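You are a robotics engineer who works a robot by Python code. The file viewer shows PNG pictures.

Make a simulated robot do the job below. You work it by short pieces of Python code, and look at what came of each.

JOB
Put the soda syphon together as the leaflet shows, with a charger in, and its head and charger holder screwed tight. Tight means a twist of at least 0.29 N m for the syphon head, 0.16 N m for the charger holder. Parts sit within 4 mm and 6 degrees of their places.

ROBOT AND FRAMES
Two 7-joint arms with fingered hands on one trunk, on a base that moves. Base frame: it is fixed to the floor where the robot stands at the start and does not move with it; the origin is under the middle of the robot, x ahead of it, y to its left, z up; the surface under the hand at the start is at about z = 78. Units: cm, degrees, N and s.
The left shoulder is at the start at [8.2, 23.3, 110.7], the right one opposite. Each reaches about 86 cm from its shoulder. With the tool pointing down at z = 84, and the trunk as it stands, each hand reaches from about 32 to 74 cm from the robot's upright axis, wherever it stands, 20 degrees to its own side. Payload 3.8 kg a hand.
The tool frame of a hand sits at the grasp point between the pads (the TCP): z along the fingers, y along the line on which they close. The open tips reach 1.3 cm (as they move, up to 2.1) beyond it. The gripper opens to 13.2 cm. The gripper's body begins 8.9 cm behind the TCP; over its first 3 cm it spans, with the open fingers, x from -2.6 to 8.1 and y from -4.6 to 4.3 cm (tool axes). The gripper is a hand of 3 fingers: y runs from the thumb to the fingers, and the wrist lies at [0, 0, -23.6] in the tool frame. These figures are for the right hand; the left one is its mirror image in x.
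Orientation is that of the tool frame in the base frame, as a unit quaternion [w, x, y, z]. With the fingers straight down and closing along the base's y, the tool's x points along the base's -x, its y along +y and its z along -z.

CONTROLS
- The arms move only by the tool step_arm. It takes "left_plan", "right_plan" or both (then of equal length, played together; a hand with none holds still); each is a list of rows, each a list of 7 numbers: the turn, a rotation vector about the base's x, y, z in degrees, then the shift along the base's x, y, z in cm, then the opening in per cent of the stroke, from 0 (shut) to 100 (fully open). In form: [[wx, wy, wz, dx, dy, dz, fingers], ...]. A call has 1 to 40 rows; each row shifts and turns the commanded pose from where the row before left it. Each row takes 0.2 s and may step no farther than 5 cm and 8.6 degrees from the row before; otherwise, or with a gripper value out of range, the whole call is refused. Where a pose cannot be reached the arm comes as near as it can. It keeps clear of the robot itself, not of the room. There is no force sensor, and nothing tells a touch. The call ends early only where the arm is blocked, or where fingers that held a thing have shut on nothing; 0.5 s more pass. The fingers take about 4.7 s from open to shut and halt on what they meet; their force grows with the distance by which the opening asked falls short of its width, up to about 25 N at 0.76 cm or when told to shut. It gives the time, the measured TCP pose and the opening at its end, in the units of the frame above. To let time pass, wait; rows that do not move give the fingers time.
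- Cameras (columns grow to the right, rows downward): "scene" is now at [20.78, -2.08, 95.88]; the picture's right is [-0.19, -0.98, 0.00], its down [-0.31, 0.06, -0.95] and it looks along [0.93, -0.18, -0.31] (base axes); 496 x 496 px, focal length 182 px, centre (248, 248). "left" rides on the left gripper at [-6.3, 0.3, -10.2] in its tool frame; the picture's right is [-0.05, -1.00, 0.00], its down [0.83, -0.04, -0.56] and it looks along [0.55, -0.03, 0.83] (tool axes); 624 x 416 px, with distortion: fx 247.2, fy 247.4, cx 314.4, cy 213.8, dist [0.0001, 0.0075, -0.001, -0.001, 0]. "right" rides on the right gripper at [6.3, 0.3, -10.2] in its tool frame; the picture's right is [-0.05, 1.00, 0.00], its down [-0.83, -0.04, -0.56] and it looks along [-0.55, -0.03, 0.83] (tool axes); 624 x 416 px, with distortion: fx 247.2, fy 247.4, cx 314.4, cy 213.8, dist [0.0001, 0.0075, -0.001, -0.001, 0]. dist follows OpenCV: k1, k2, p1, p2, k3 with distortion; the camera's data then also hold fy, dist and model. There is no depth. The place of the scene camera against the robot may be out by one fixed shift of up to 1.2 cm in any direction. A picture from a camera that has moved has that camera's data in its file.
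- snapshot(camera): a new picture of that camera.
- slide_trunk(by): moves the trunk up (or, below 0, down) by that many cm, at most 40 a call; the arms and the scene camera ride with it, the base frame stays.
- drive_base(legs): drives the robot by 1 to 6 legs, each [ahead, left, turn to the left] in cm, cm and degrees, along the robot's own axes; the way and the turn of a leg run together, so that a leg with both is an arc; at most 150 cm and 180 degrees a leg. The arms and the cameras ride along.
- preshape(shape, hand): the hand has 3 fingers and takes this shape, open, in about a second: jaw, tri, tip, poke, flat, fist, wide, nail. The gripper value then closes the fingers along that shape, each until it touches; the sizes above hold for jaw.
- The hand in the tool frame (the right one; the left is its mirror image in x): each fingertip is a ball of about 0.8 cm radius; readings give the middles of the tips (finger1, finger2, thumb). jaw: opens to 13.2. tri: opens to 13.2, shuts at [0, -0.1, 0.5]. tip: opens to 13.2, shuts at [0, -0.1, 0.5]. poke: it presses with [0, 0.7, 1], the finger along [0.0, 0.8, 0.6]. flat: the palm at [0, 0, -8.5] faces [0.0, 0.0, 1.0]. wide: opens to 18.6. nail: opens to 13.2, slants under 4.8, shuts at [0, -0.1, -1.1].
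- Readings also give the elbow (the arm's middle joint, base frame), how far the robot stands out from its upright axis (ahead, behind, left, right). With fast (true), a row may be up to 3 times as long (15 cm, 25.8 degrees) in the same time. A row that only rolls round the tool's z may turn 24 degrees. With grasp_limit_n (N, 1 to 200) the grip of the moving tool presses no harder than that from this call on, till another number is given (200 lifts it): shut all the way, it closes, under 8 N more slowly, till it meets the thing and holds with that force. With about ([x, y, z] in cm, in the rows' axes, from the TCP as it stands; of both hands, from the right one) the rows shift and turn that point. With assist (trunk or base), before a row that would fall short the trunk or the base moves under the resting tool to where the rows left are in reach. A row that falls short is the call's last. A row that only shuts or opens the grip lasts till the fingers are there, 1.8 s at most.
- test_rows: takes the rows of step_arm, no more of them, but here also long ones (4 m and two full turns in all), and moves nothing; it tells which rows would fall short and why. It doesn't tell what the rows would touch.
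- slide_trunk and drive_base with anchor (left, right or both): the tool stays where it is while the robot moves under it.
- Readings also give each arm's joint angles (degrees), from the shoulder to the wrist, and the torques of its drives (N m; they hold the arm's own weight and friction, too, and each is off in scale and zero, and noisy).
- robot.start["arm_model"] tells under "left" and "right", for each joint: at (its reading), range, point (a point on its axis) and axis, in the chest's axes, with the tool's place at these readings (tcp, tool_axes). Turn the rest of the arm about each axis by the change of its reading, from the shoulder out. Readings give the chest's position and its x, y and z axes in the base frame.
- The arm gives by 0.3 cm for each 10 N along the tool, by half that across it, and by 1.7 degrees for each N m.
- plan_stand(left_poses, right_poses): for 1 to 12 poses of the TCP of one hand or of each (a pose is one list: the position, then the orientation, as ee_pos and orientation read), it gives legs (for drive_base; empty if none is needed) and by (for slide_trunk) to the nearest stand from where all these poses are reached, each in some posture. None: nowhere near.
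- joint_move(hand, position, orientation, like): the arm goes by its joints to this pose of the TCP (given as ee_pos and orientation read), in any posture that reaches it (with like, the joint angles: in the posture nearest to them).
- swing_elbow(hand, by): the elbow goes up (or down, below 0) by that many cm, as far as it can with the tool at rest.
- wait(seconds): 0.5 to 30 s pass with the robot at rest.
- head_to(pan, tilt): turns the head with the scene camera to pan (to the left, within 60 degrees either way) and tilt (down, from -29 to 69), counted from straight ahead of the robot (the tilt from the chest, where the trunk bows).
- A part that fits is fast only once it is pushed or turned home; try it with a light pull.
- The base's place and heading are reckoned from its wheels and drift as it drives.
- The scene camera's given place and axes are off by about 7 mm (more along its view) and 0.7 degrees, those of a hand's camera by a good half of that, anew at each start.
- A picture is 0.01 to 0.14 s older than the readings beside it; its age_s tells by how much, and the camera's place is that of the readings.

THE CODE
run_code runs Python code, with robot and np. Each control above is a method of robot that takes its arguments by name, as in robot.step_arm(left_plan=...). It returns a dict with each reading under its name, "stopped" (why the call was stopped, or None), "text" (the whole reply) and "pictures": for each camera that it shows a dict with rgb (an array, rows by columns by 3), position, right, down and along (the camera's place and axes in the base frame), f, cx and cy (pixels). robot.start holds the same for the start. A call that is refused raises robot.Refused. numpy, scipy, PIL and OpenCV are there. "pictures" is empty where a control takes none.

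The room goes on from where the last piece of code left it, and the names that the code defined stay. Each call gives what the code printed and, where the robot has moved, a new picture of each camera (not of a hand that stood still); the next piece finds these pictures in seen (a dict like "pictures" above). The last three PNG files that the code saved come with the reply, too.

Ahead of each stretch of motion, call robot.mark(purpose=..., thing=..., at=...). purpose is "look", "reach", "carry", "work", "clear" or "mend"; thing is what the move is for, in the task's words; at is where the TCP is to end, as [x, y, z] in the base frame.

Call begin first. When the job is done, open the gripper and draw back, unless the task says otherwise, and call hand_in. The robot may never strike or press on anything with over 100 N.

Request:
begin()

```text
The code runs in /workdir/runs/start0.
time_s: 0.0
left_ee_pos: [50.34, 21.73, 115.42]
left_orientation: [0.0, -0.001, 1.0, 0.0]
left_finger_gap: 13.16
left_shape: jaw
left_fingertips: [[-1.24, 7.41, 0.5], [1.18, 7.41, 0.47], [-0.02, -7.52, 0.35]]
left_joint angles: [136.2, 68.0, -71.6, 81.8, -66.5, 115.2, -39.2]
left_joint torques: [11.72, 2.05, 4.78, -1.09, -0.05, 0.19, -0.17]
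left_elbow: [31.49, 40.45, 125.17]
right_ee_pos: [35.97, -9.46, 106.6]
right_orientation: [0.0, 0.0, 1.0, 0.0]
right_finger_gap: 13.18
right_shape: jaw
right_fingertips: [[1.2, 7.36, 0.5], [-1.24, 7.33, 0.54], [0.05, -7.49, 0.43]]
right_joint angles: [115.2, 53.1, -42.3, 118.2, 115.8, -115.2, 9.1]
right_joint torques: [9.54, 5.0, 4.8, -3.61, 0.05, -0.1, 0.01]
right_elbow: [37.3, -35.77, 116.17]
trunk travel left (down, up): [-39.1, 9.1]
robot x, y, heading: [-0.14, 0.11, 0.2]
stands out: [59.0, 28.0, 47.3, 43.2]
chest position: [3.7, -0.02, 109.05]
chest axes: [[0.9064, 0.0, -0.4223], [0.0, 1.0, 0.0], [0.4223, 0.0, 0.9064]]
head pan, tilt: [-10.7, 18.3]
at 0 s; pictures: scene, right, left
```

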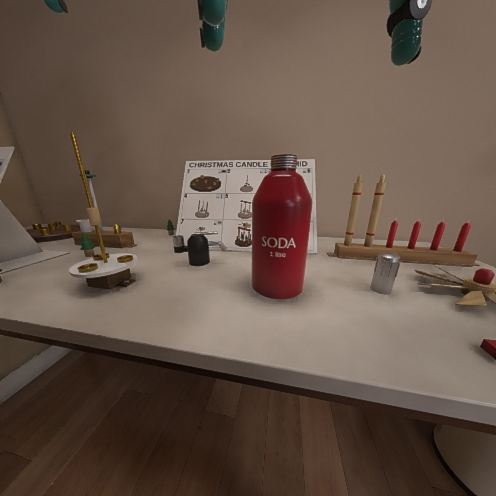

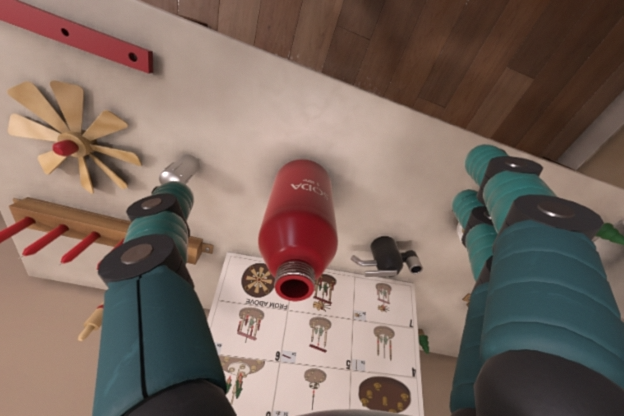

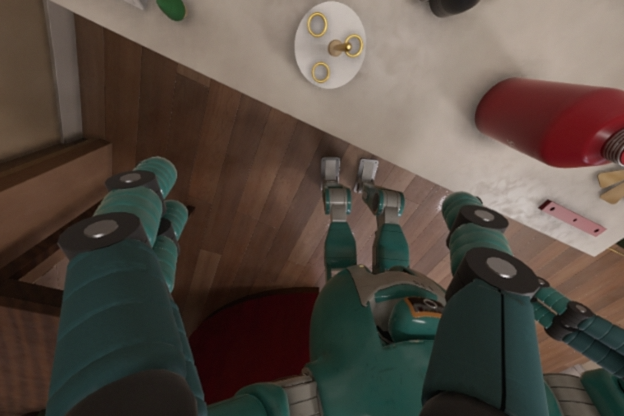

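```python
import json
s=robot.start
print(s.keys())
for k,v in s.items():
    if k not in('pictures',): print(k,':',v)
for c,p in s['pictures'].items():
    print(c,{k:(v if k!='rgb' else v.shape) for k,v in p.items()})
from PIL import Image
def save(p,name,box=None,sc=2):
    im=Image.fromarray(p['rgb'] if isinstance(p,dict) else p)
    if box: im=im.crop(box)
    im=im.resize((int(im.width*sc),int(im.height*sc)),Image.LANCZOS); im.save(name)
save(s['pictures']['scene'],'a.png',None,3)
save(s['pictures']['right'],'b.png',None,2)
save(s['pictures']['left'],'c.png',None,2)
print([m for m in dir(robot) if not m.startswith('_')])
```

```text
dict_keys(['stopped', 'text', 'time_s', 'left_ee_pos', 'left_orientation', 'left_finger_gap', 'left_shape', 'left_fingertips', 'left_joint angles', 'left_joint torques', 'left_elbow', 'right_ee_pos', 'right_orientation', 'right_finger_gap', 'right_shape', 'right_fingertips', 'right_joint angles', 'right_joint torques', 'right_elbow', 'trunk travel left (down, up)', 'robot x, y, heading', 'stands out', 'chest position', 'chest axes', 'head pan, tilt', 'pictures', 'arm_model'])
stopped : None
text : time_s: 0.0
left_ee_pos: [50.34, 21.73, 115.42]
left_orientation: [0.0, -0.001, 1.0, 0.0]
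left_finger_gap: 13.16
left_shape: jaw
left_fingertips: [[-1.24, 7.41, 0.5], [1.18, 7.41, 0.47], [-0.02, -7.52, 0.35]]
left_joint angles: [136.2, 68.0, -71.6, 81.8, -66.5, 115.2, -39.2]
left_joint torques: [11.72, 2.05, 4.78, -1.09, -0.05, 0.19, -0.17]
left_elbow: [31.49, 40.45, 125.17]
right_ee_pos: [35.97, -9.46, 106.6]
right_orientation: [0.0, 0.0, 1.0, 0.0]
right_finger_gap: 13.18
right_shape: jaw
right_fingertips: [[1.2, 7.36, 0.5], [-1.24, 7.33, 0.54], [0.05, -7.49, 0.43]]
right_joint angles: [115.2, 53.1, -42.3, 118.2, 115.8, -115.2, 9.1]
right_joint torques: [9.54, 5.0, 4.8, -3.61, 0.05, -0.1, 0.01]
right_elbow: [37.3, -35.77, 116.17]
trunk travel left (down, up): [-39.1, 9.1]
robot x, y, heading: [-0.14, 0.11, 0.2]
stands out: [59.0, 28.0, 47.3, 43.2]
chest position: [3.7, -0.02, 109.05]
chest axes: [[0.9064, 0.0, -0.4223], [0.0, 1.0, 0.0], [0.4223, 0.0, 0.9064]]
head pan, tilt: [-10.7, 18.3]
time_s : 0.0
left_ee_pos : [50.34, 21.73, 115.42]
left_orientation : [0.0, -0.001, 1.0, 0.0]
left_finger_gap : 13.16
left_shape : jaw
left_fingertips : [[-1.24, 7.41, 0.5], [1.18, 7.41, 0.47], [-0.02, -7.52, 0.35]]
left_joint angles : [136.2, 68.0, -71.6, 81.8, -66.5, 115.2, -39.2]
left_joint torques : [11.72, 2.05, 4.78, -1.09, -0.05, 0.19, -0.17]
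left_elbow : [31.49, 40.45, 125.17]
right_ee_pos : [35.97, -9.46, 106.6]
right_orientation : [0.0, 0.0, 1.0, 0.0]
right_finger_gap : 13.18
right_shape : jaw
right_fingertips : [[1.2, 7.36, 0.5], [-1.24, 7.33, 0.54], [0.05, -7.49, 0.43]]
right_joint angles : [115.2, 53.1, -42.3, 118.2, 115.8, -115.2, 9.1]
right_joint torques : [9.54, 5.0, 4.8, -3.61, 0.05, -0.1, 0.01]
right_elbow : [37.3, -35.77, 116.17]
trunk travel left (down, up) : [-39.1, 9.1]
robot x, y, heading : [-0.14, 0.11, 0.2]
stands out : [59.0, 28.0, 47.3, 43.2]
chest position : [3.7, -0.02, 109.05]
chest axes : [[0.9064, 0.0, -0.4223], [0.0, 1.0, 0.0], [0.4223, 0.0, 0.9064]]
head pan, tilt : [-10.7, 18.3]
arm_model : {'left': {'at': [136.2, 68.0, -71.56, 81.84, -66.47, 115.16, -39.24], 'range': [[-66.0, 170.0], [-23.0, 147.0], [-147.0, 147.0], [2.0, 144.0], [-164.0, 164.0], [-115.0, 115.0], [-172.0, 172.0]], 'point': [[2.0, 17.39, 0.0], [3.41, 23.25, 3.36], [7.64, 29.11, 9.78], [18.34, 40.43, 26.38], [22.74, 35.87, 34.08], [29.62, 21.7, 46.79], [31.94, 21.7, 41.8]], 'axis': [[0.0, -0.9553, -0.2955], [-0.7218, -0.2045, 0.6612], [-0.4373, -0.6057, -0.6647], [0.8544, -0.0492, -0.5173], [-0.3399, 0.7001, -0.6279], [0.7014, 0.6335, 0.3267], [-0.4225, 0.0005, 0.9064]], 'slides': [False, False, False, False, False, False, False], 'tcp': [39.61, 21.69, 25.37], 'tool_axes': [[-0.9064, -0.0012, -0.4225], [-0.0009, 1.0, -0.0009], [0.4225, -0.0005, -0.9064]]}, 'right': {'at': [115.2, 53.14, -42.29, 118.25, 115.85, -115.17, 9.09], 'range': [[-66.0, 170.0], [-23.0, 147.0], [-147.0, 147.0], [2.0, 144.0], [-164.0, 164.0], [-115.0, 115.0], [-172.0, 172.0]], 'point': [[2.0, -17.39, 0.0], [3.85, -23.43, 2.78], [10.93, -27.87, 7.64], [27.59, -35.96, 20.88], [26.61, -27.57, 26.18], [20.35, -9.48, 32.76], [22.67, -9.48, 27.77]],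 'axis': [[0.0, -0.9553, 0.2955], [0.4258, -0.2674, -0.8644], [0.7325, -0.459, 0.5028], [-0.6795, -0.4468, 0.582], [-0.3093, 0.8937, 0.325], [0.895, 0.158, 0.4171], [0.4224, 0.0, -0.9064]], 'slides': [False, False, False, False, False, False, False], 'tcp': [30.33, -9.48, 11.33], 'tool_axes': [[-0.9064, 0.0, -0.4224], [0.0, 1.0, 0.0], [0.4224, 0.0, -0.9064]]}}
scene {'position': array([20.78, -2.08, 95.88]), 'right': array([-0.1852, -0.9827,  0.    ]), 'down': array([-0.3084,  0.0581, -0.9495]), 'along': array([ 0.9331, -0.1759, -0.3138]), 'f': 182.1, 'cx': 248.0, 'cy': 248.0, 'age_s': 0.016, 'rgb': (496, 496, 3)}
right {'position': array([ 29.63,  -9.18, 116.79]), 'right': array([ 5.350e-02,  9.986e-01, -8.000e-04]), 'down': array([ 0.8305, -0.0441,  0.5553]), 'along': array([ 0.5545, -0.0304, -0.8316]), 'f': 247.2, 'cx': 314.4, 'cy': 213.8, 'fy': 247.4, 'dist': array([ 0.0001,  0.0075, -0.001 , -0.001 ,  0.    ]), 'model': 'radial', 'age_s': 0.018, 'rgb': (416, 624, 3)}
left {'position': array([ 56.67,  22.01, 125.59]), 'right': array([ 5.390e-02, -9.986e-01, -9.000e-04]), 'down': array([-0.8307, -0.0453,  0.555 ]), 'along': array([-0.5542, -0.0292, -0.8318]), 'f': 247.2, 'cx': 314.4, 'cy': 213.8, 'fy': 247.4, 'dist': array([ 0.0001,  0.0075, -0.001 , -0.001 ,  0.    ]), 'model': 'radial', 'age_s': 0.028, 'rgb': (416, 624, 3)}
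['Refused', 'start']
at 0 s; pictures: a.png, b.png, c.png
```

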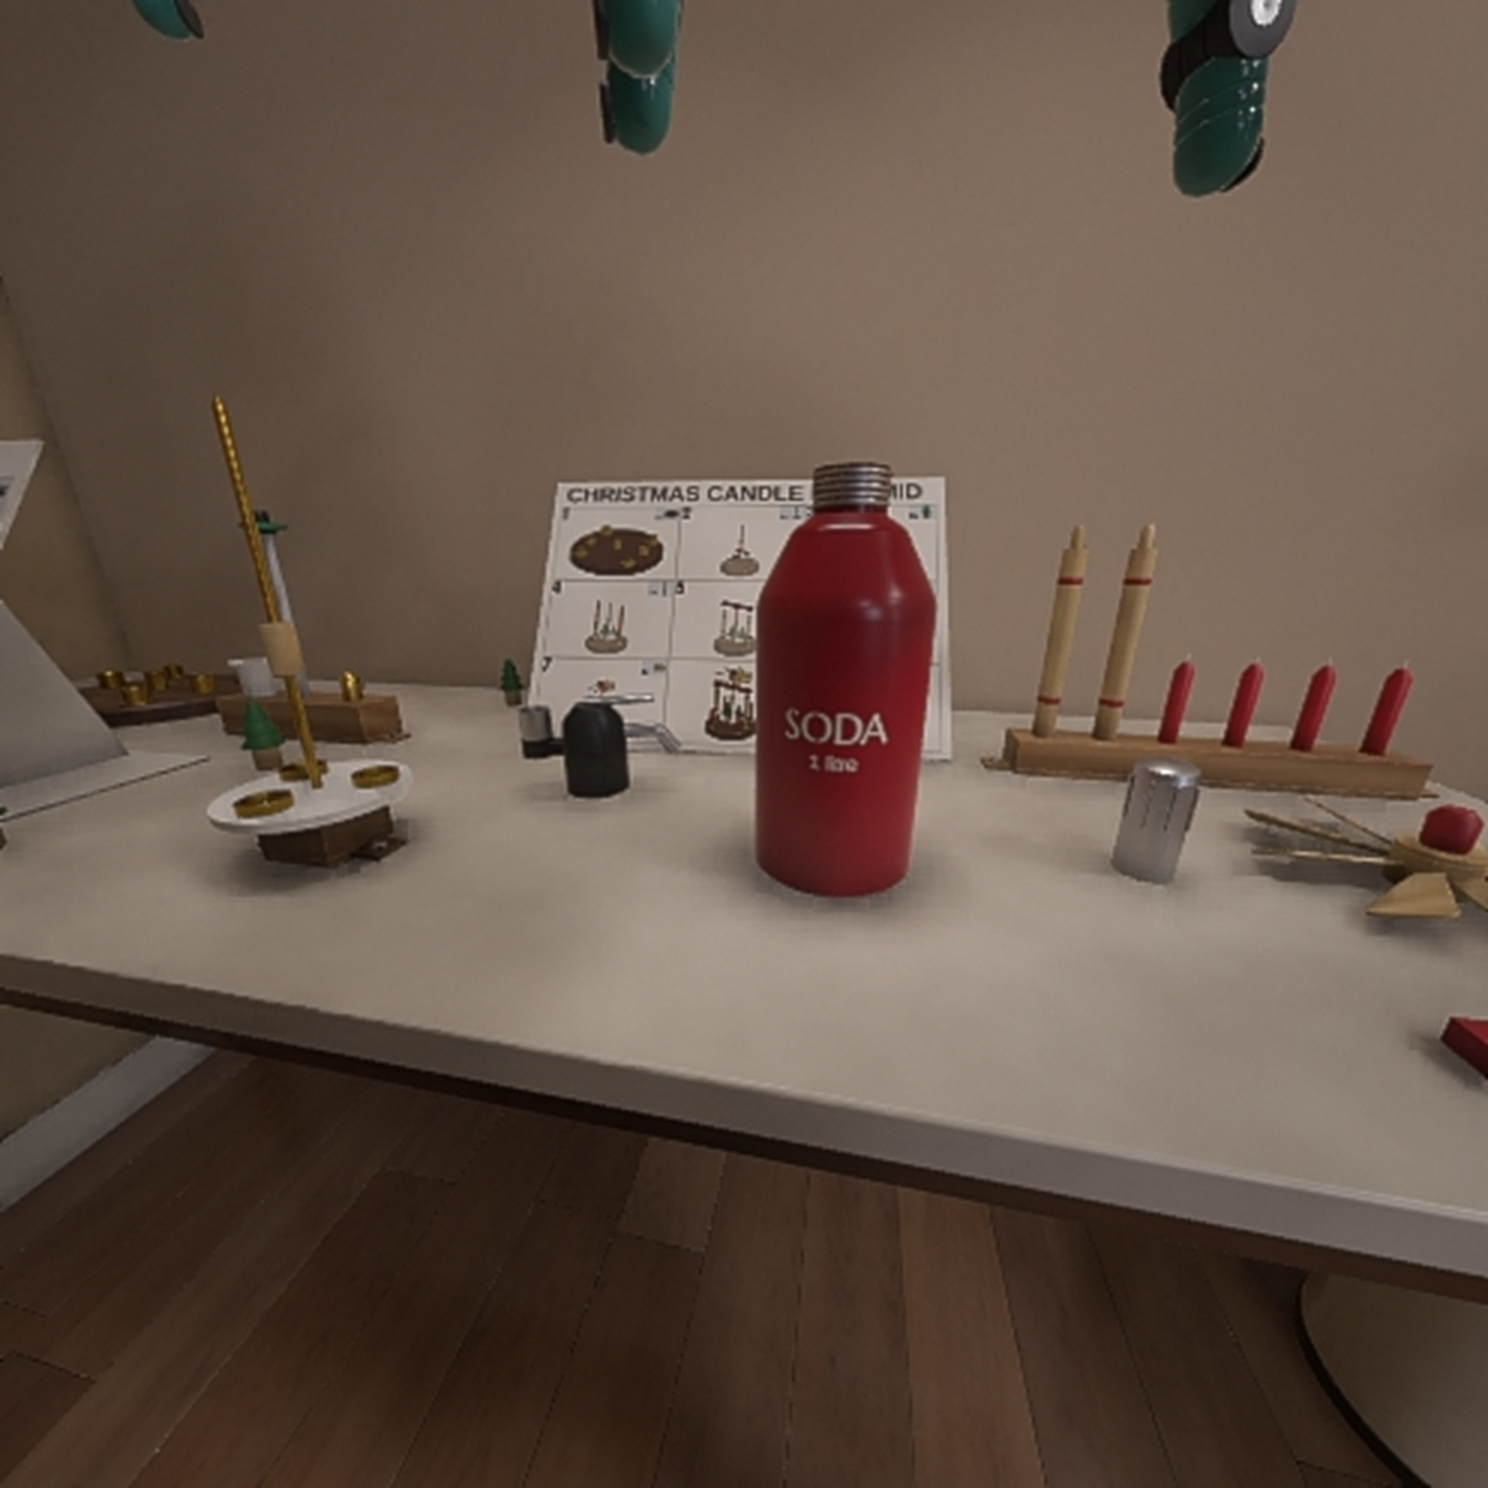

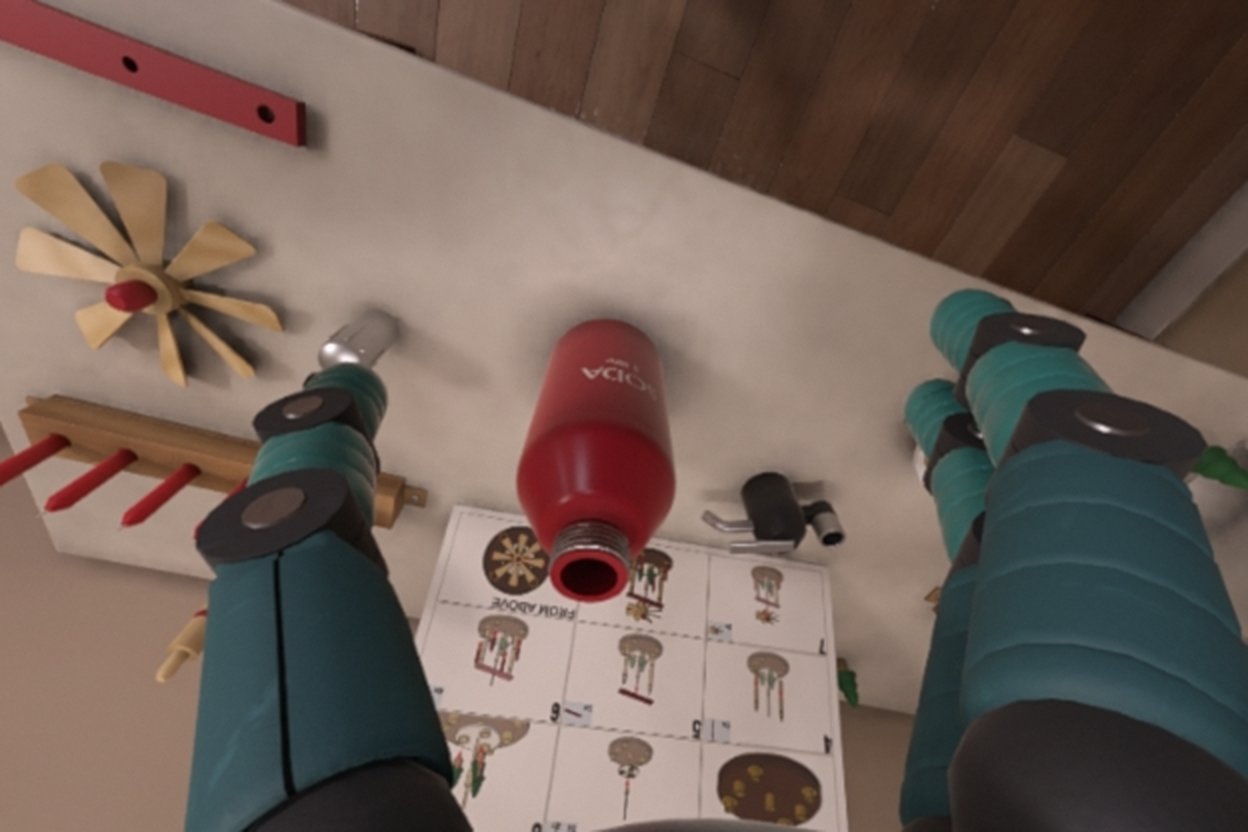

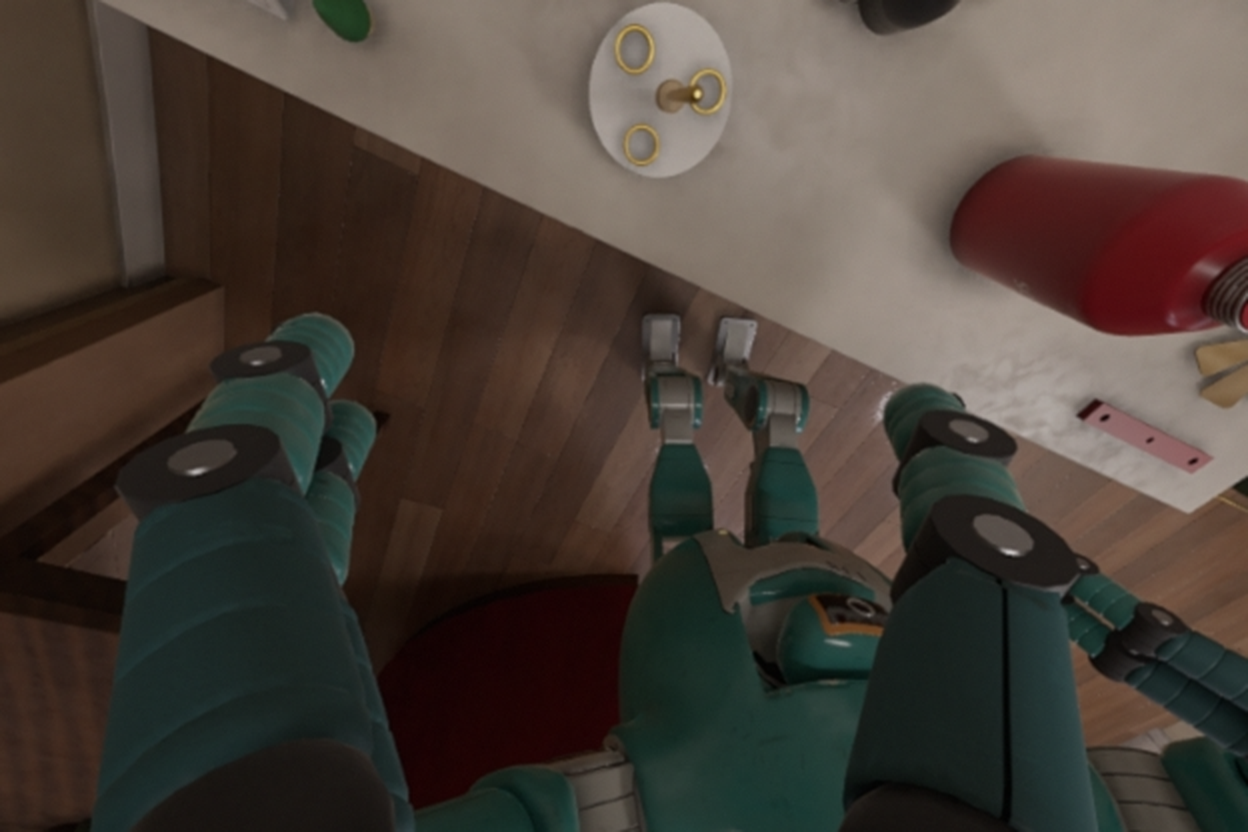

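```python
robot.mark(purpose="look",thing="leaflet",at=[50.34,21.73,115.42])
r=robot.head_to(pan=35,tilt=10)
print(r['text'])
p=r['pictures'].get('scene') or robot.snapshot(camera='scene')['pictures']['scene']
print({k:v for k,v in p.items() if k!='rgb'})
P1=p
save(p,'a.png',None,3)
```

```text
time_s: 1.5
left_ee_pos: [50.34, 21.73, 115.42]
left_orientation: [0.0, -0.001, 1.0, 0.0]
left_finger_gap: 13.16
left_shape: jaw
left_fingertips: [[-1.24, 7.41, 0.5], [1.18, 7.41, 0.47], [-0.02, -7.52, 0.35]]
left_joint angles: [136.2, 68.0, -71.6, 81.8, -66.5, 115.2, -39.2]
left_joint torques: [12.18, 1.95, 4.77, -1.33, 0.05, 0.12, -0.07]
left_elbow: [31.49, 40.45, 125.17]
right_ee_pos: [35.97, -9.46, 106.6]
right_orientation: [0.0, 0.0, 1.0, 0.0]
right_finger_gap: 13.18
right_shape: jaw
right_fingertips: [[1.2, 7.36, 0.5], [-1.24, 7.33, 0.54], [0.05, -7.49, 0.43]]
right_joint angles: [115.2, 53.1, -42.3, 118.2, 115.9, -115.2, 9.1]
right_joint torques: [9.5, 4.9, 4.52, -3.61, 0.06, -0.07, -0.04]
right_elbow: [37.3, -35.77, 116.17]
trunk travel left (down, up): [-39.1, 9.1]
robot x, y, heading: [-0.14, 0.11, 0.2]
stands out: [59.0, 28.0, 47.3, 43.2]
chest position: [3.7, -0.02, 109.05]
chest axes: [[0.9064, 0.0, -0.4224], [0.0, 1.0, 0.0], [0.4224, 0.0, 0.9064]]
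head pan, tilt: [34.9, 9.9]
{'position': array([18.98,  6.46, 97.53]), 'right': array([ 0.5723, -0.82  ,  0.    ]), 'down': array([-0.1416, -0.0988, -0.985 ]), 'along': array([ 0.8077,  0.5637, -0.1726]), 'f': 182.1, 'cx': 248.0, 'cy': 248.0, 'age_s': 0.039}
at 2 s; pictures: scene, a.png
```

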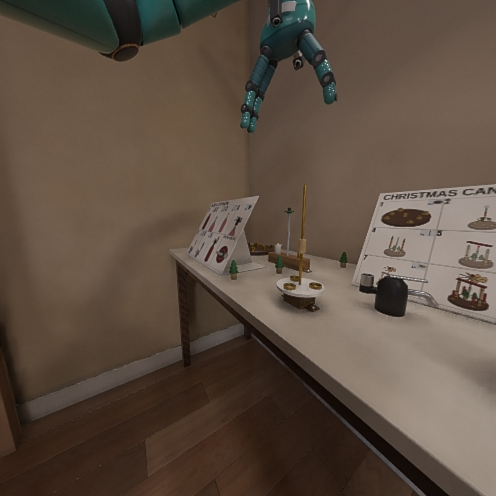

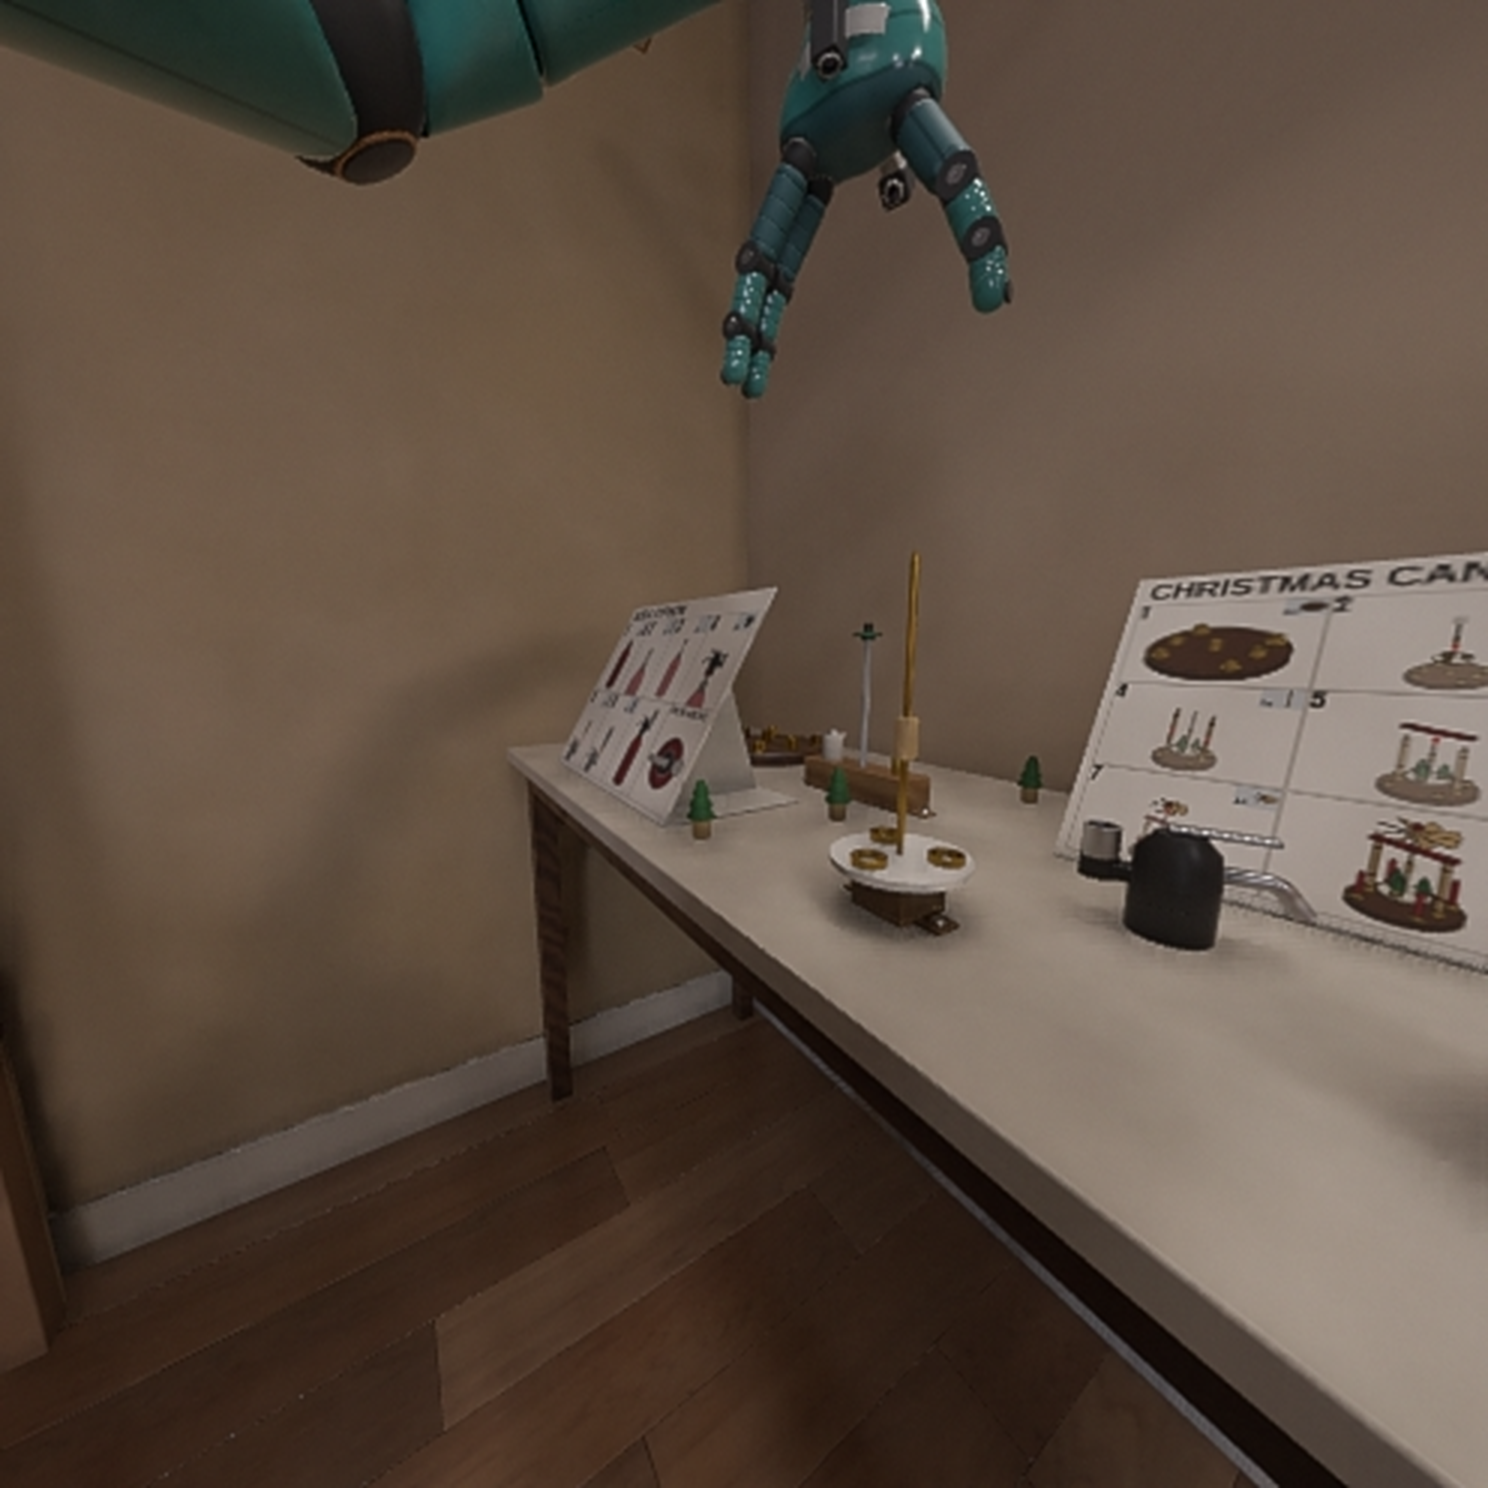

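```python
import cv2
from scipy.spatial.transform import Rotation as Rot
np.set_printoptions(precision=2,suppress=True)
def ray(p,u,v):
    if 'dist' in p:
        K=np.array([[p['f'],0,p['cx']],[0,p['fy'],p['cy']],[0,0,1]])
        x,y=cv2.undistortPoints(np.array([[[u,v]]],float),K,np.array(p['dist']))[0,0]
    else: x,y=(u-p['cx'])/p['f'],(v-p['cy'])/p['f']
    d=p['along']+x*p['right']+y*p['down']; return d/np.linalg.norm(d)
def onz(p,u,v,z=78):
    d=ray(p,u,v); return p['position']+d*(z-p['position'][2])/d[2]
def proj(p,X):
    X=np.atleast_2d(np.array(X,float))-p['position']
    x=X@p['right']/(X@p['along']); y=X@p['down']/(X@p['along'])
    if 'dist' in p:
        k1,k2,p1,p2,k3=p['dist']; r2=x*x+y*y; c=1+k1*r2+k2*r2*r2+k3*r2**3
        x,y=x*c+2*p1*x*y+p2*(r2+2*x*x), y*c+p1*(r2+2*y*y)+2*p2*x*y
    o=np.c_[p['f']*x+p['cx'],p.get('fy',p['f'])*y+p['cy']]
    return o if len(o)>1 else o[0]
def tri(obs):
    A=np.zeros((3,3));b=np.zeros(3)
    for p,u,v in obs:
        d=ray(p,u,v);M=np.eye(3)-np.outer(d,d);A+=M;b+=M@p['position']
    X=np.linalg.solve(A,b)
    return X,[np.round(proj(p,X)-[u,v],1) for p,u,v in obs]
S0=s['pictures']['scene'];R0=s['pictures']['right'];L0=s['pictures']['left']
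for n,(u,v) in dict(leafR=(665,824),leafL=(560,768),corner=(510,750),edge=(1000,1100),edge2=(1450,1440),rackL=(806,785),rackR=(915,815),tree=(700,838),tree2=(837,820),tree3=(1030,802),head=(1170,938),turn=(895,920),wall1=(60,1270),wall2=(545,1070),wall3=(735,1000),leg=(560,1098),furn=(48,1352)).items():
    z=0 if n in('wall1','wall2','wall3','leg','furn') else 78
    print(n,onz(P1,u/3,v/3,z))
print('bottle top',tri([(S0,853/3,466/3),(R0,589/2,576/2)]))
print('rod top',tri([(S0,217/3,397/3),(P1,915/3,552/3),(L0,697/2,94/2)]))
print('holder top',tri([(S0,1168/3,765/3),(R0,340/2,357/2)]))
print('edge S0',onz(S0,0,953/3),onz(S0,495,1215/3))
print('edge R0',onz(R0,280/2,0),onz(R0,1248/2,375/2))
print('edge L0',onz(L0,100/2,0),onz(L0,1190/2,512/2))
def avg(cam,n=6):
    ps=[robot.snapshot(camera=cam)['pictures'][cam] for i in range(n)]
    q=dict(ps[-1]); q['rgb']=np.mean([x['rgb'].astype(float) for x in ps],0).round().astype(np.uint8); return q
P1a=avg('scene')
save(P1a,'a.png',(170,180,330,300),9)
```

```text
leafR [62.39 47.62 78.  ]
leafL [74.05 82.05 78.  ]
corner [ 78.71 103.76  78.  ]
edge [42.57  9.22 78.  ]
edge2 [37.68 -2.05 78.  ]
rackL [87.27 43.16 78.  ]
rackR [81.9  25.57 78.  ]
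tree [61.07 41.44 78.  ]
tree2 [74.83 32.34 78.  ]
tree3 [95.94 15.19 78.  ]
head [63.98  2.32 78.  ]
turn [55.66 18.63 78.  ]
wall1 [ 15.05 136.55   0.  ]
wall2 [ 85.   109.51   0.  ]
wall3 [131.54  88.11   0.  ]
leg [81.91 99.78  0.  ]
furn [ 12.91 121.64   0.  ]
bottle top (array([ 49.05, -12.51, 100.48]), [array([-2.2, -0.5]), array([-3.2, -1.1])])
rod top (array([ 57.15,  19.04, 103.92]), [array([-5.1, -0.2]), array([ 0., -0.]), array([ 7.7, -4.2])])
holder top (array([ 43.66, -29.87,  85.54]), [array([1.2, 0.1]), array([1.1, 0.7])])
edge S0 [48.97 29.21 78.  ] [ 27.35 -25.11  78.  ]
edge R0 [ 23.99 -29.6   78.  ] [52.95 43.44 78.  ]
edge L0 [59.86 60.41 78.  ] [ 15.75 -52.78  78.  ]
at 2 s; pictures: a.png
```

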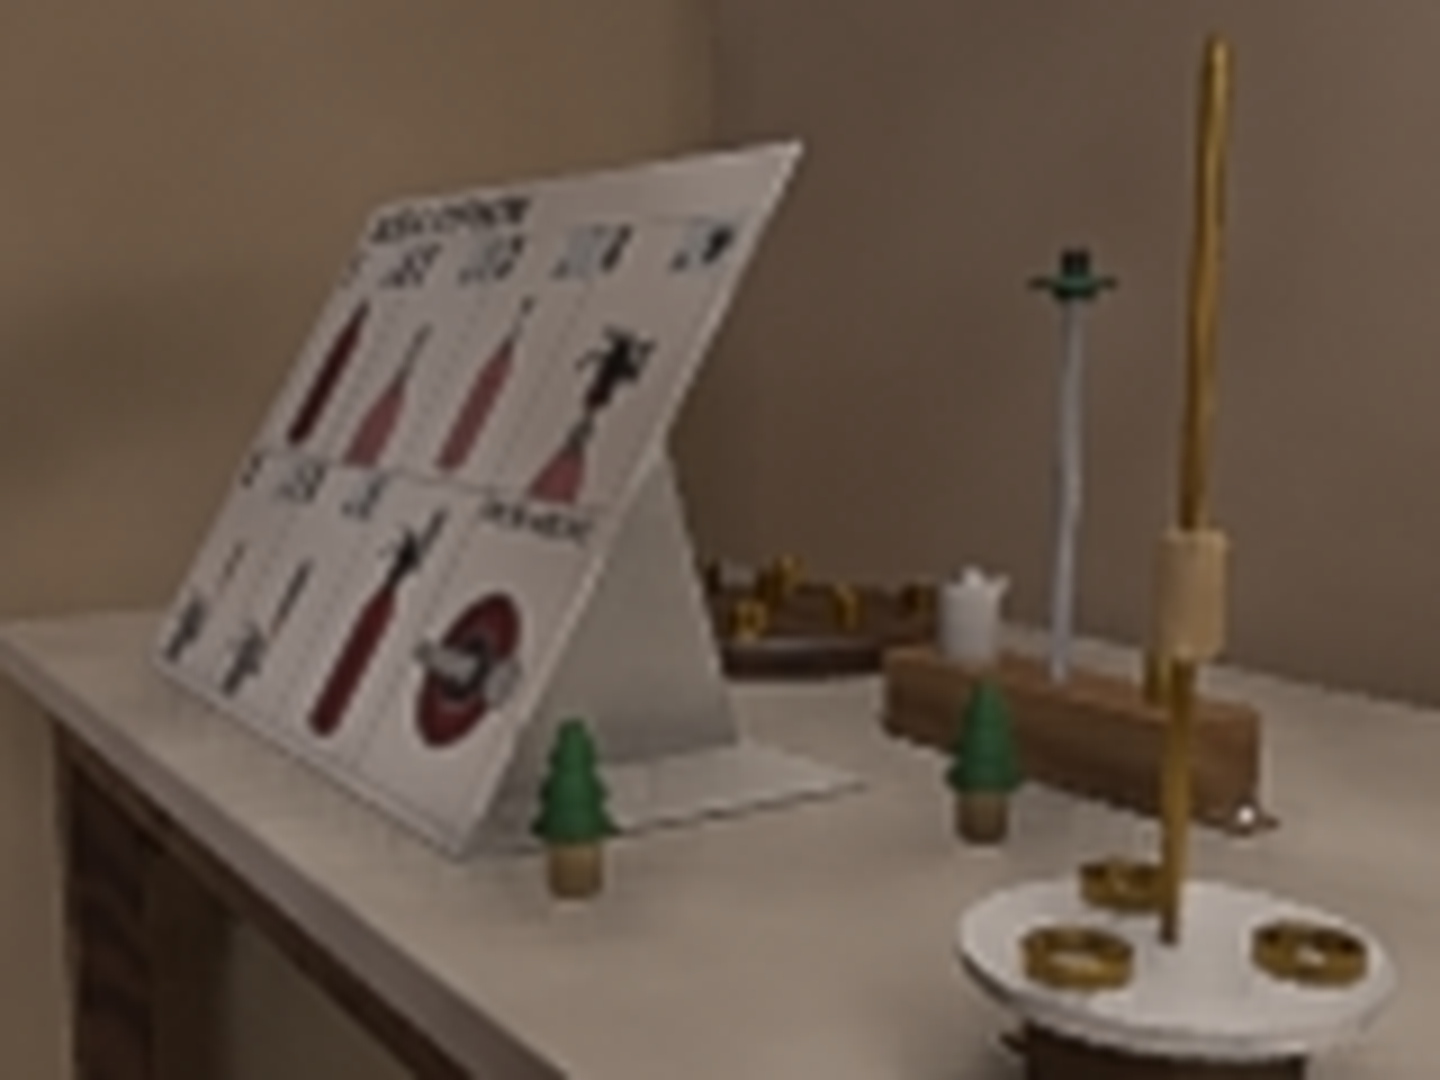

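```python
from scipy.optimize import least_squares
AM=s['arm_model']
def fk(hand,q,full=False):
    m=AM[hand];R=np.eye(3);t=np.zeros(3);pts=[]
    for i in range(7):
        a=np.array(m['axis'][i]);a=a/np.linalg.norm(a);p=np.array(m['point'][i])
        pts.append(R@p+t)
        Ri=Rot.from_rotvec(a*np.radians(q[i]-m['at'][i])).as_matrix()
        t=R@(p-Ri@p)+t;R=R@Ri
    P=R@np.array(m['tcp'])+t; M=R@np.array(m['tool_axes']).T
    return (P,M,np.array(pts)) if full else (P,M)
def chest(r): return np.array(r['chest position']),np.array(r['chest axes']).T
def Q2M(q): return Rot.from_quat([q[1],q[2],q[3],q[0]]).as_matrix()
def M2Q(M):
    q=Rot.from_matrix(M).as_quat(); return [q[3],q[0],q[1],q[2]]
for h in('left','right'):
    cp,cR=chest(s);P,M,pts=fk(h,s[h+'_joint angles'],True)
    print(h,cp+cR@P,s[h+'_ee_pos']);print(cR@M);print((cR@pts.T).T+cp)
# rectified leaflet
src=np.array([[375,205],[803,143],[465,858],[155,665]])/9+[170,180]-0.5
H=cv2.getPerspectiveTransform(np.float32(src),np.float32([[0,0],[1200,0],[1200,800],[0,800]]))
Image.fromarray(cv2.warpPerspective(P1a['rgb'],H,(1200,800),flags=cv2.INTER_CUBIC)).save('a.png')
save(S0,'b.png',(60,150,240,280),8)
save(R0,'c.png',(250,210,450,320),7)
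DOWN=[0,0,1,0]
print(robot.plan_stand(left_poses=[[88,41,86]+DOWN,[85,27,85]+DOWN,[49,-12.5,112]+DOWN]))
```

```text
left [ 50.33  21.71 115.31] [50.34, 21.73, 115.42]
[[-1. -0. -0.]
 [-0.  1.  0.]
 [ 0.  0. -1.]]
[[  5.51  17.37 108.21]
 [  8.21  23.23 110.66]
 [ 14.75  29.09 114.69]
 [ 31.46  40.41 125.21]
 [ 38.71  35.86 130.33]
 [ 50.33  21.7  138.94]
 [ 50.32  21.7  133.44]]
right [ 36.    -9.49 106.51] [35.97, -9.46, 106.6]
[[-1.  0.  0.]
 [ 0.  1. -0.]
 [-0. -0. -1.]]
[[  5.51 -17.41 108.21]
 [  8.36 -23.45 109.94]
 [ 16.84 -27.88 111.36]
 [ 37.54 -35.96 116.32]
 [ 38.89 -27.57 121.54]
 [ 36.    -9.48 130.15]
 [ 36.    -9.48 124.65]]
{'stopped': None, 'text': 'legs: [[30.0, 7.5, 0.0], [0.0, 0.0, -15.0]]\nby: 0.0', 'legs': [[30.0, 7.5, 0.0], [0.0, 0.0, -15.0]], 'by': 0.0, 'pictures': {}}
at 2 s; pictures: scene, a.png, b.png, c.png
```

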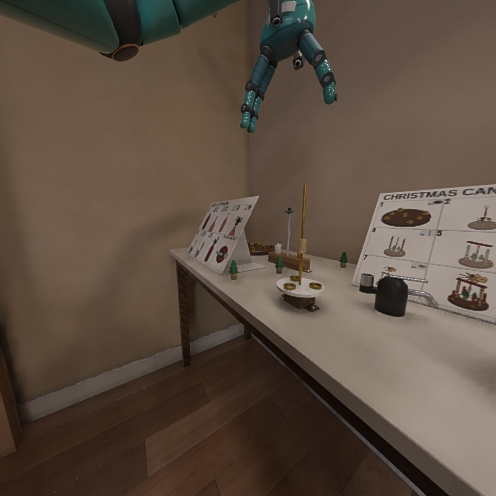

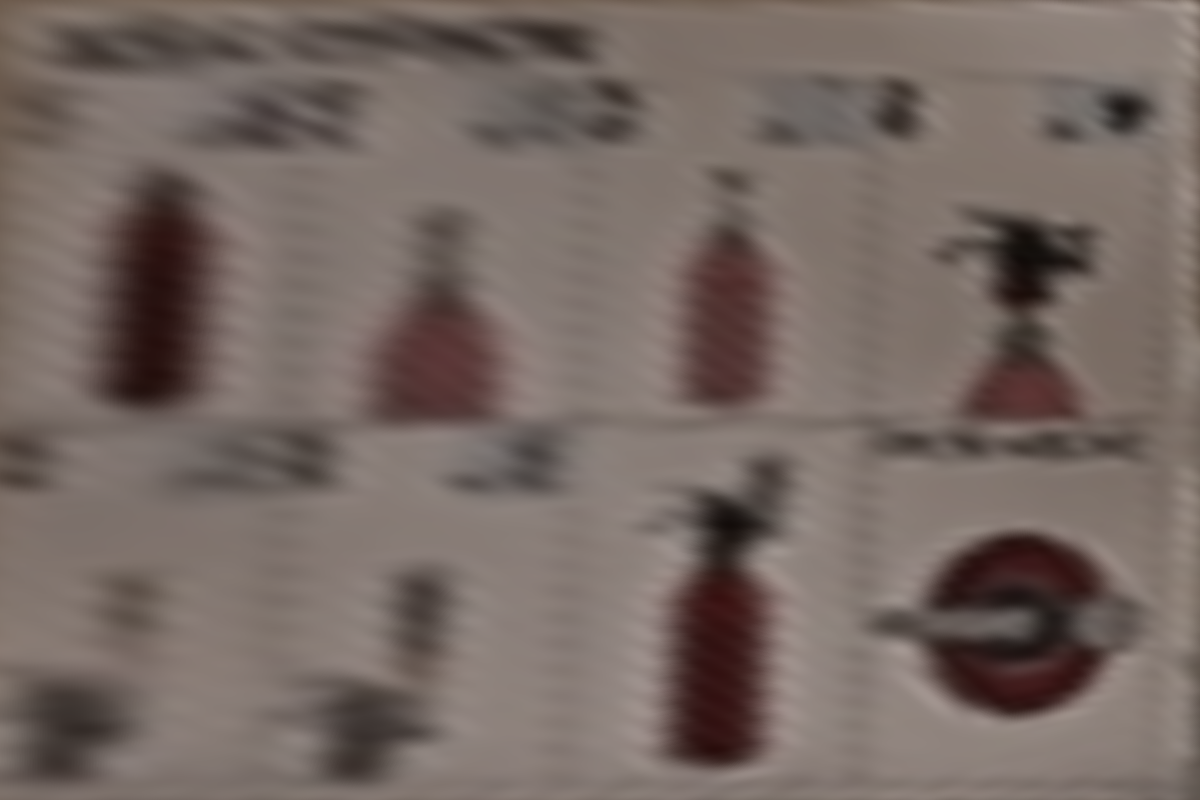

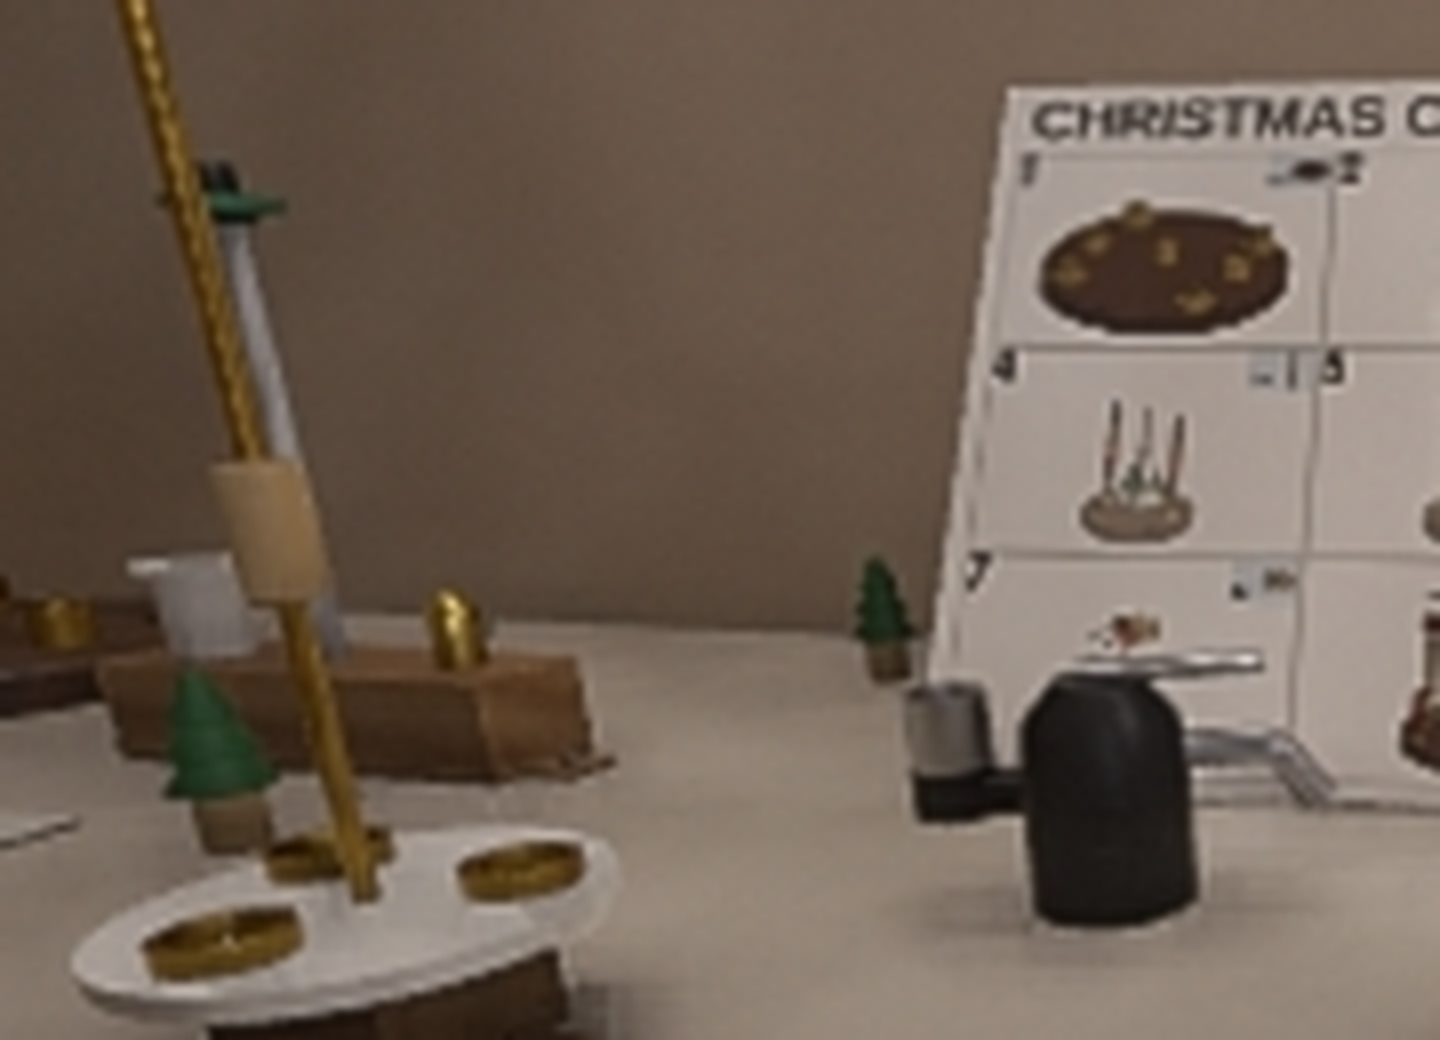

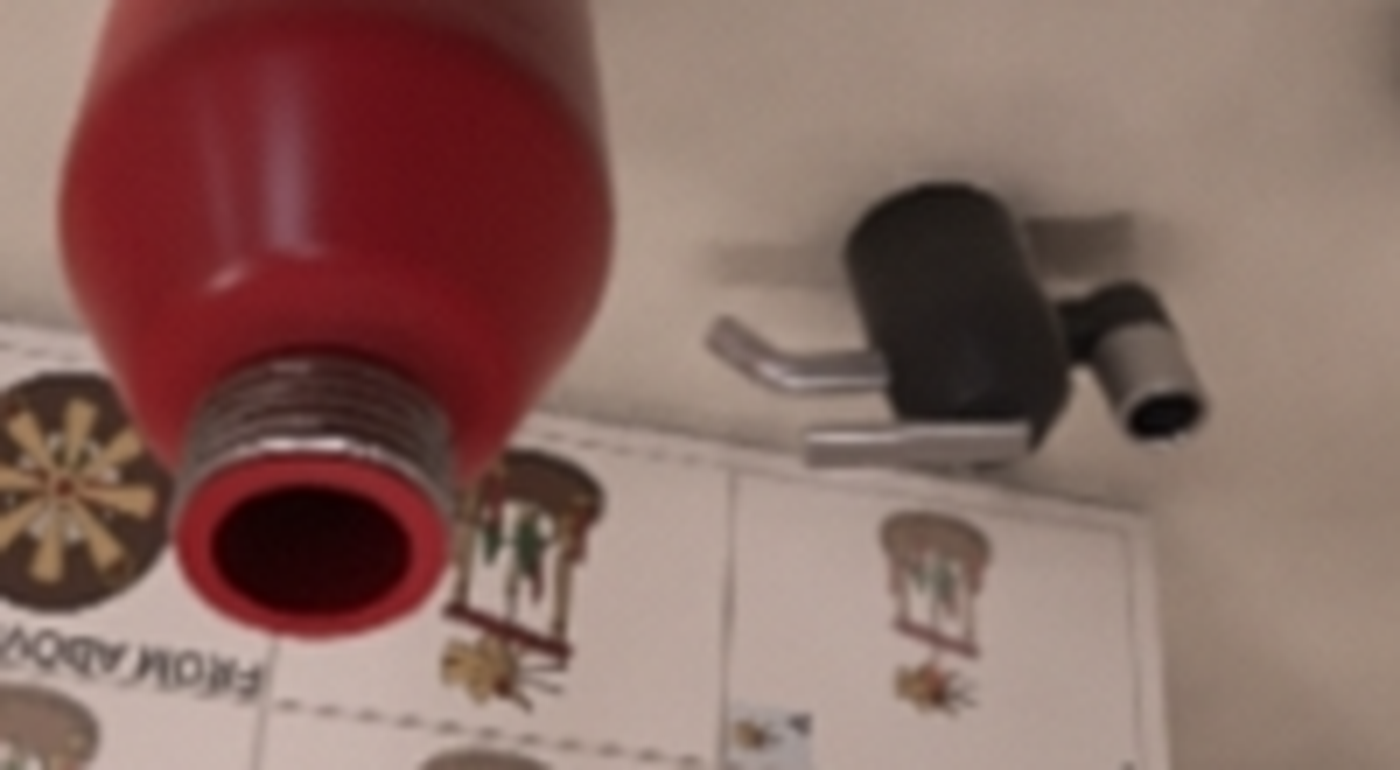

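```python
R0a=avg('right');L0a=avg('left')
save(P1a,'a.png',(220,0,360,140),8)
save(L0a,'b.png',(260,130,624,416),4)
f0=lambda x,y:(60+x/8-.5,150+y/8-.5)
f1=lambda x,y:(170+x/9-.5,180+y/9-.5)
print('riser top',tri([(S0,*f0(215,165)),(P1,*f1(1076,250))]))
for n,a,z in[('sleeve base',(215,655),82),('riser base',(330,660),82),('charger base',(462,668),82),('rack fl',(122,760),78),('rack fr',(497,783),78),('rack br',(592,760),78)]:
    print(n,onz(S0,*f0(*a),z))
for n,a,z in[('sleeve base',(970,660),82),('riser base',(1060,682),82),('rack fl',(885,735),78),('rack fr',(1195,826),78),('rack br',(1258,812),78)]:
    print(n,onz(P1,*f1(*a),z))
print('feet',onz(L0,330,158,0),onz(L0,368,160,0))
print(proj(L0,[20.78,-2.08,95.88]),proj(L0,P1['position']))
print(robot.snapshot(camera='scene').keys())
```

```text
riser top (array([ 90.91,  36.23, 101.11]), [array([0. , 0.1]), array([ 0. , -0.1])])
sleeve base [89.57 40.15 82.  ]
riser base [87.65 34.89 82.  ]
charger base [85.09 28.85 82.  ]
rack fl [88.25 43.77 78.  ]
rack fr [81.97 27.05 78.  ]
rack br [84.63 24.59 78.  ]
sleeve base [88.99 40.   82.  ]
riser base [86.79 34.51 82.  ]
rack fl [87.85 43.89 78.  ]
rack fr [81.8  26.52 78.  ]
rack br [85.18 25.04 78.  ]
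feet [ 8.96 11.24  0.  ] [ 8.95 -9.1   0.  ]
[435.08 292.38] [389.08 304.69]
dict_keys(['stopped', 'text', 'taken', 'pictures'])
at 2 s; pictures: a.png, b.png
```

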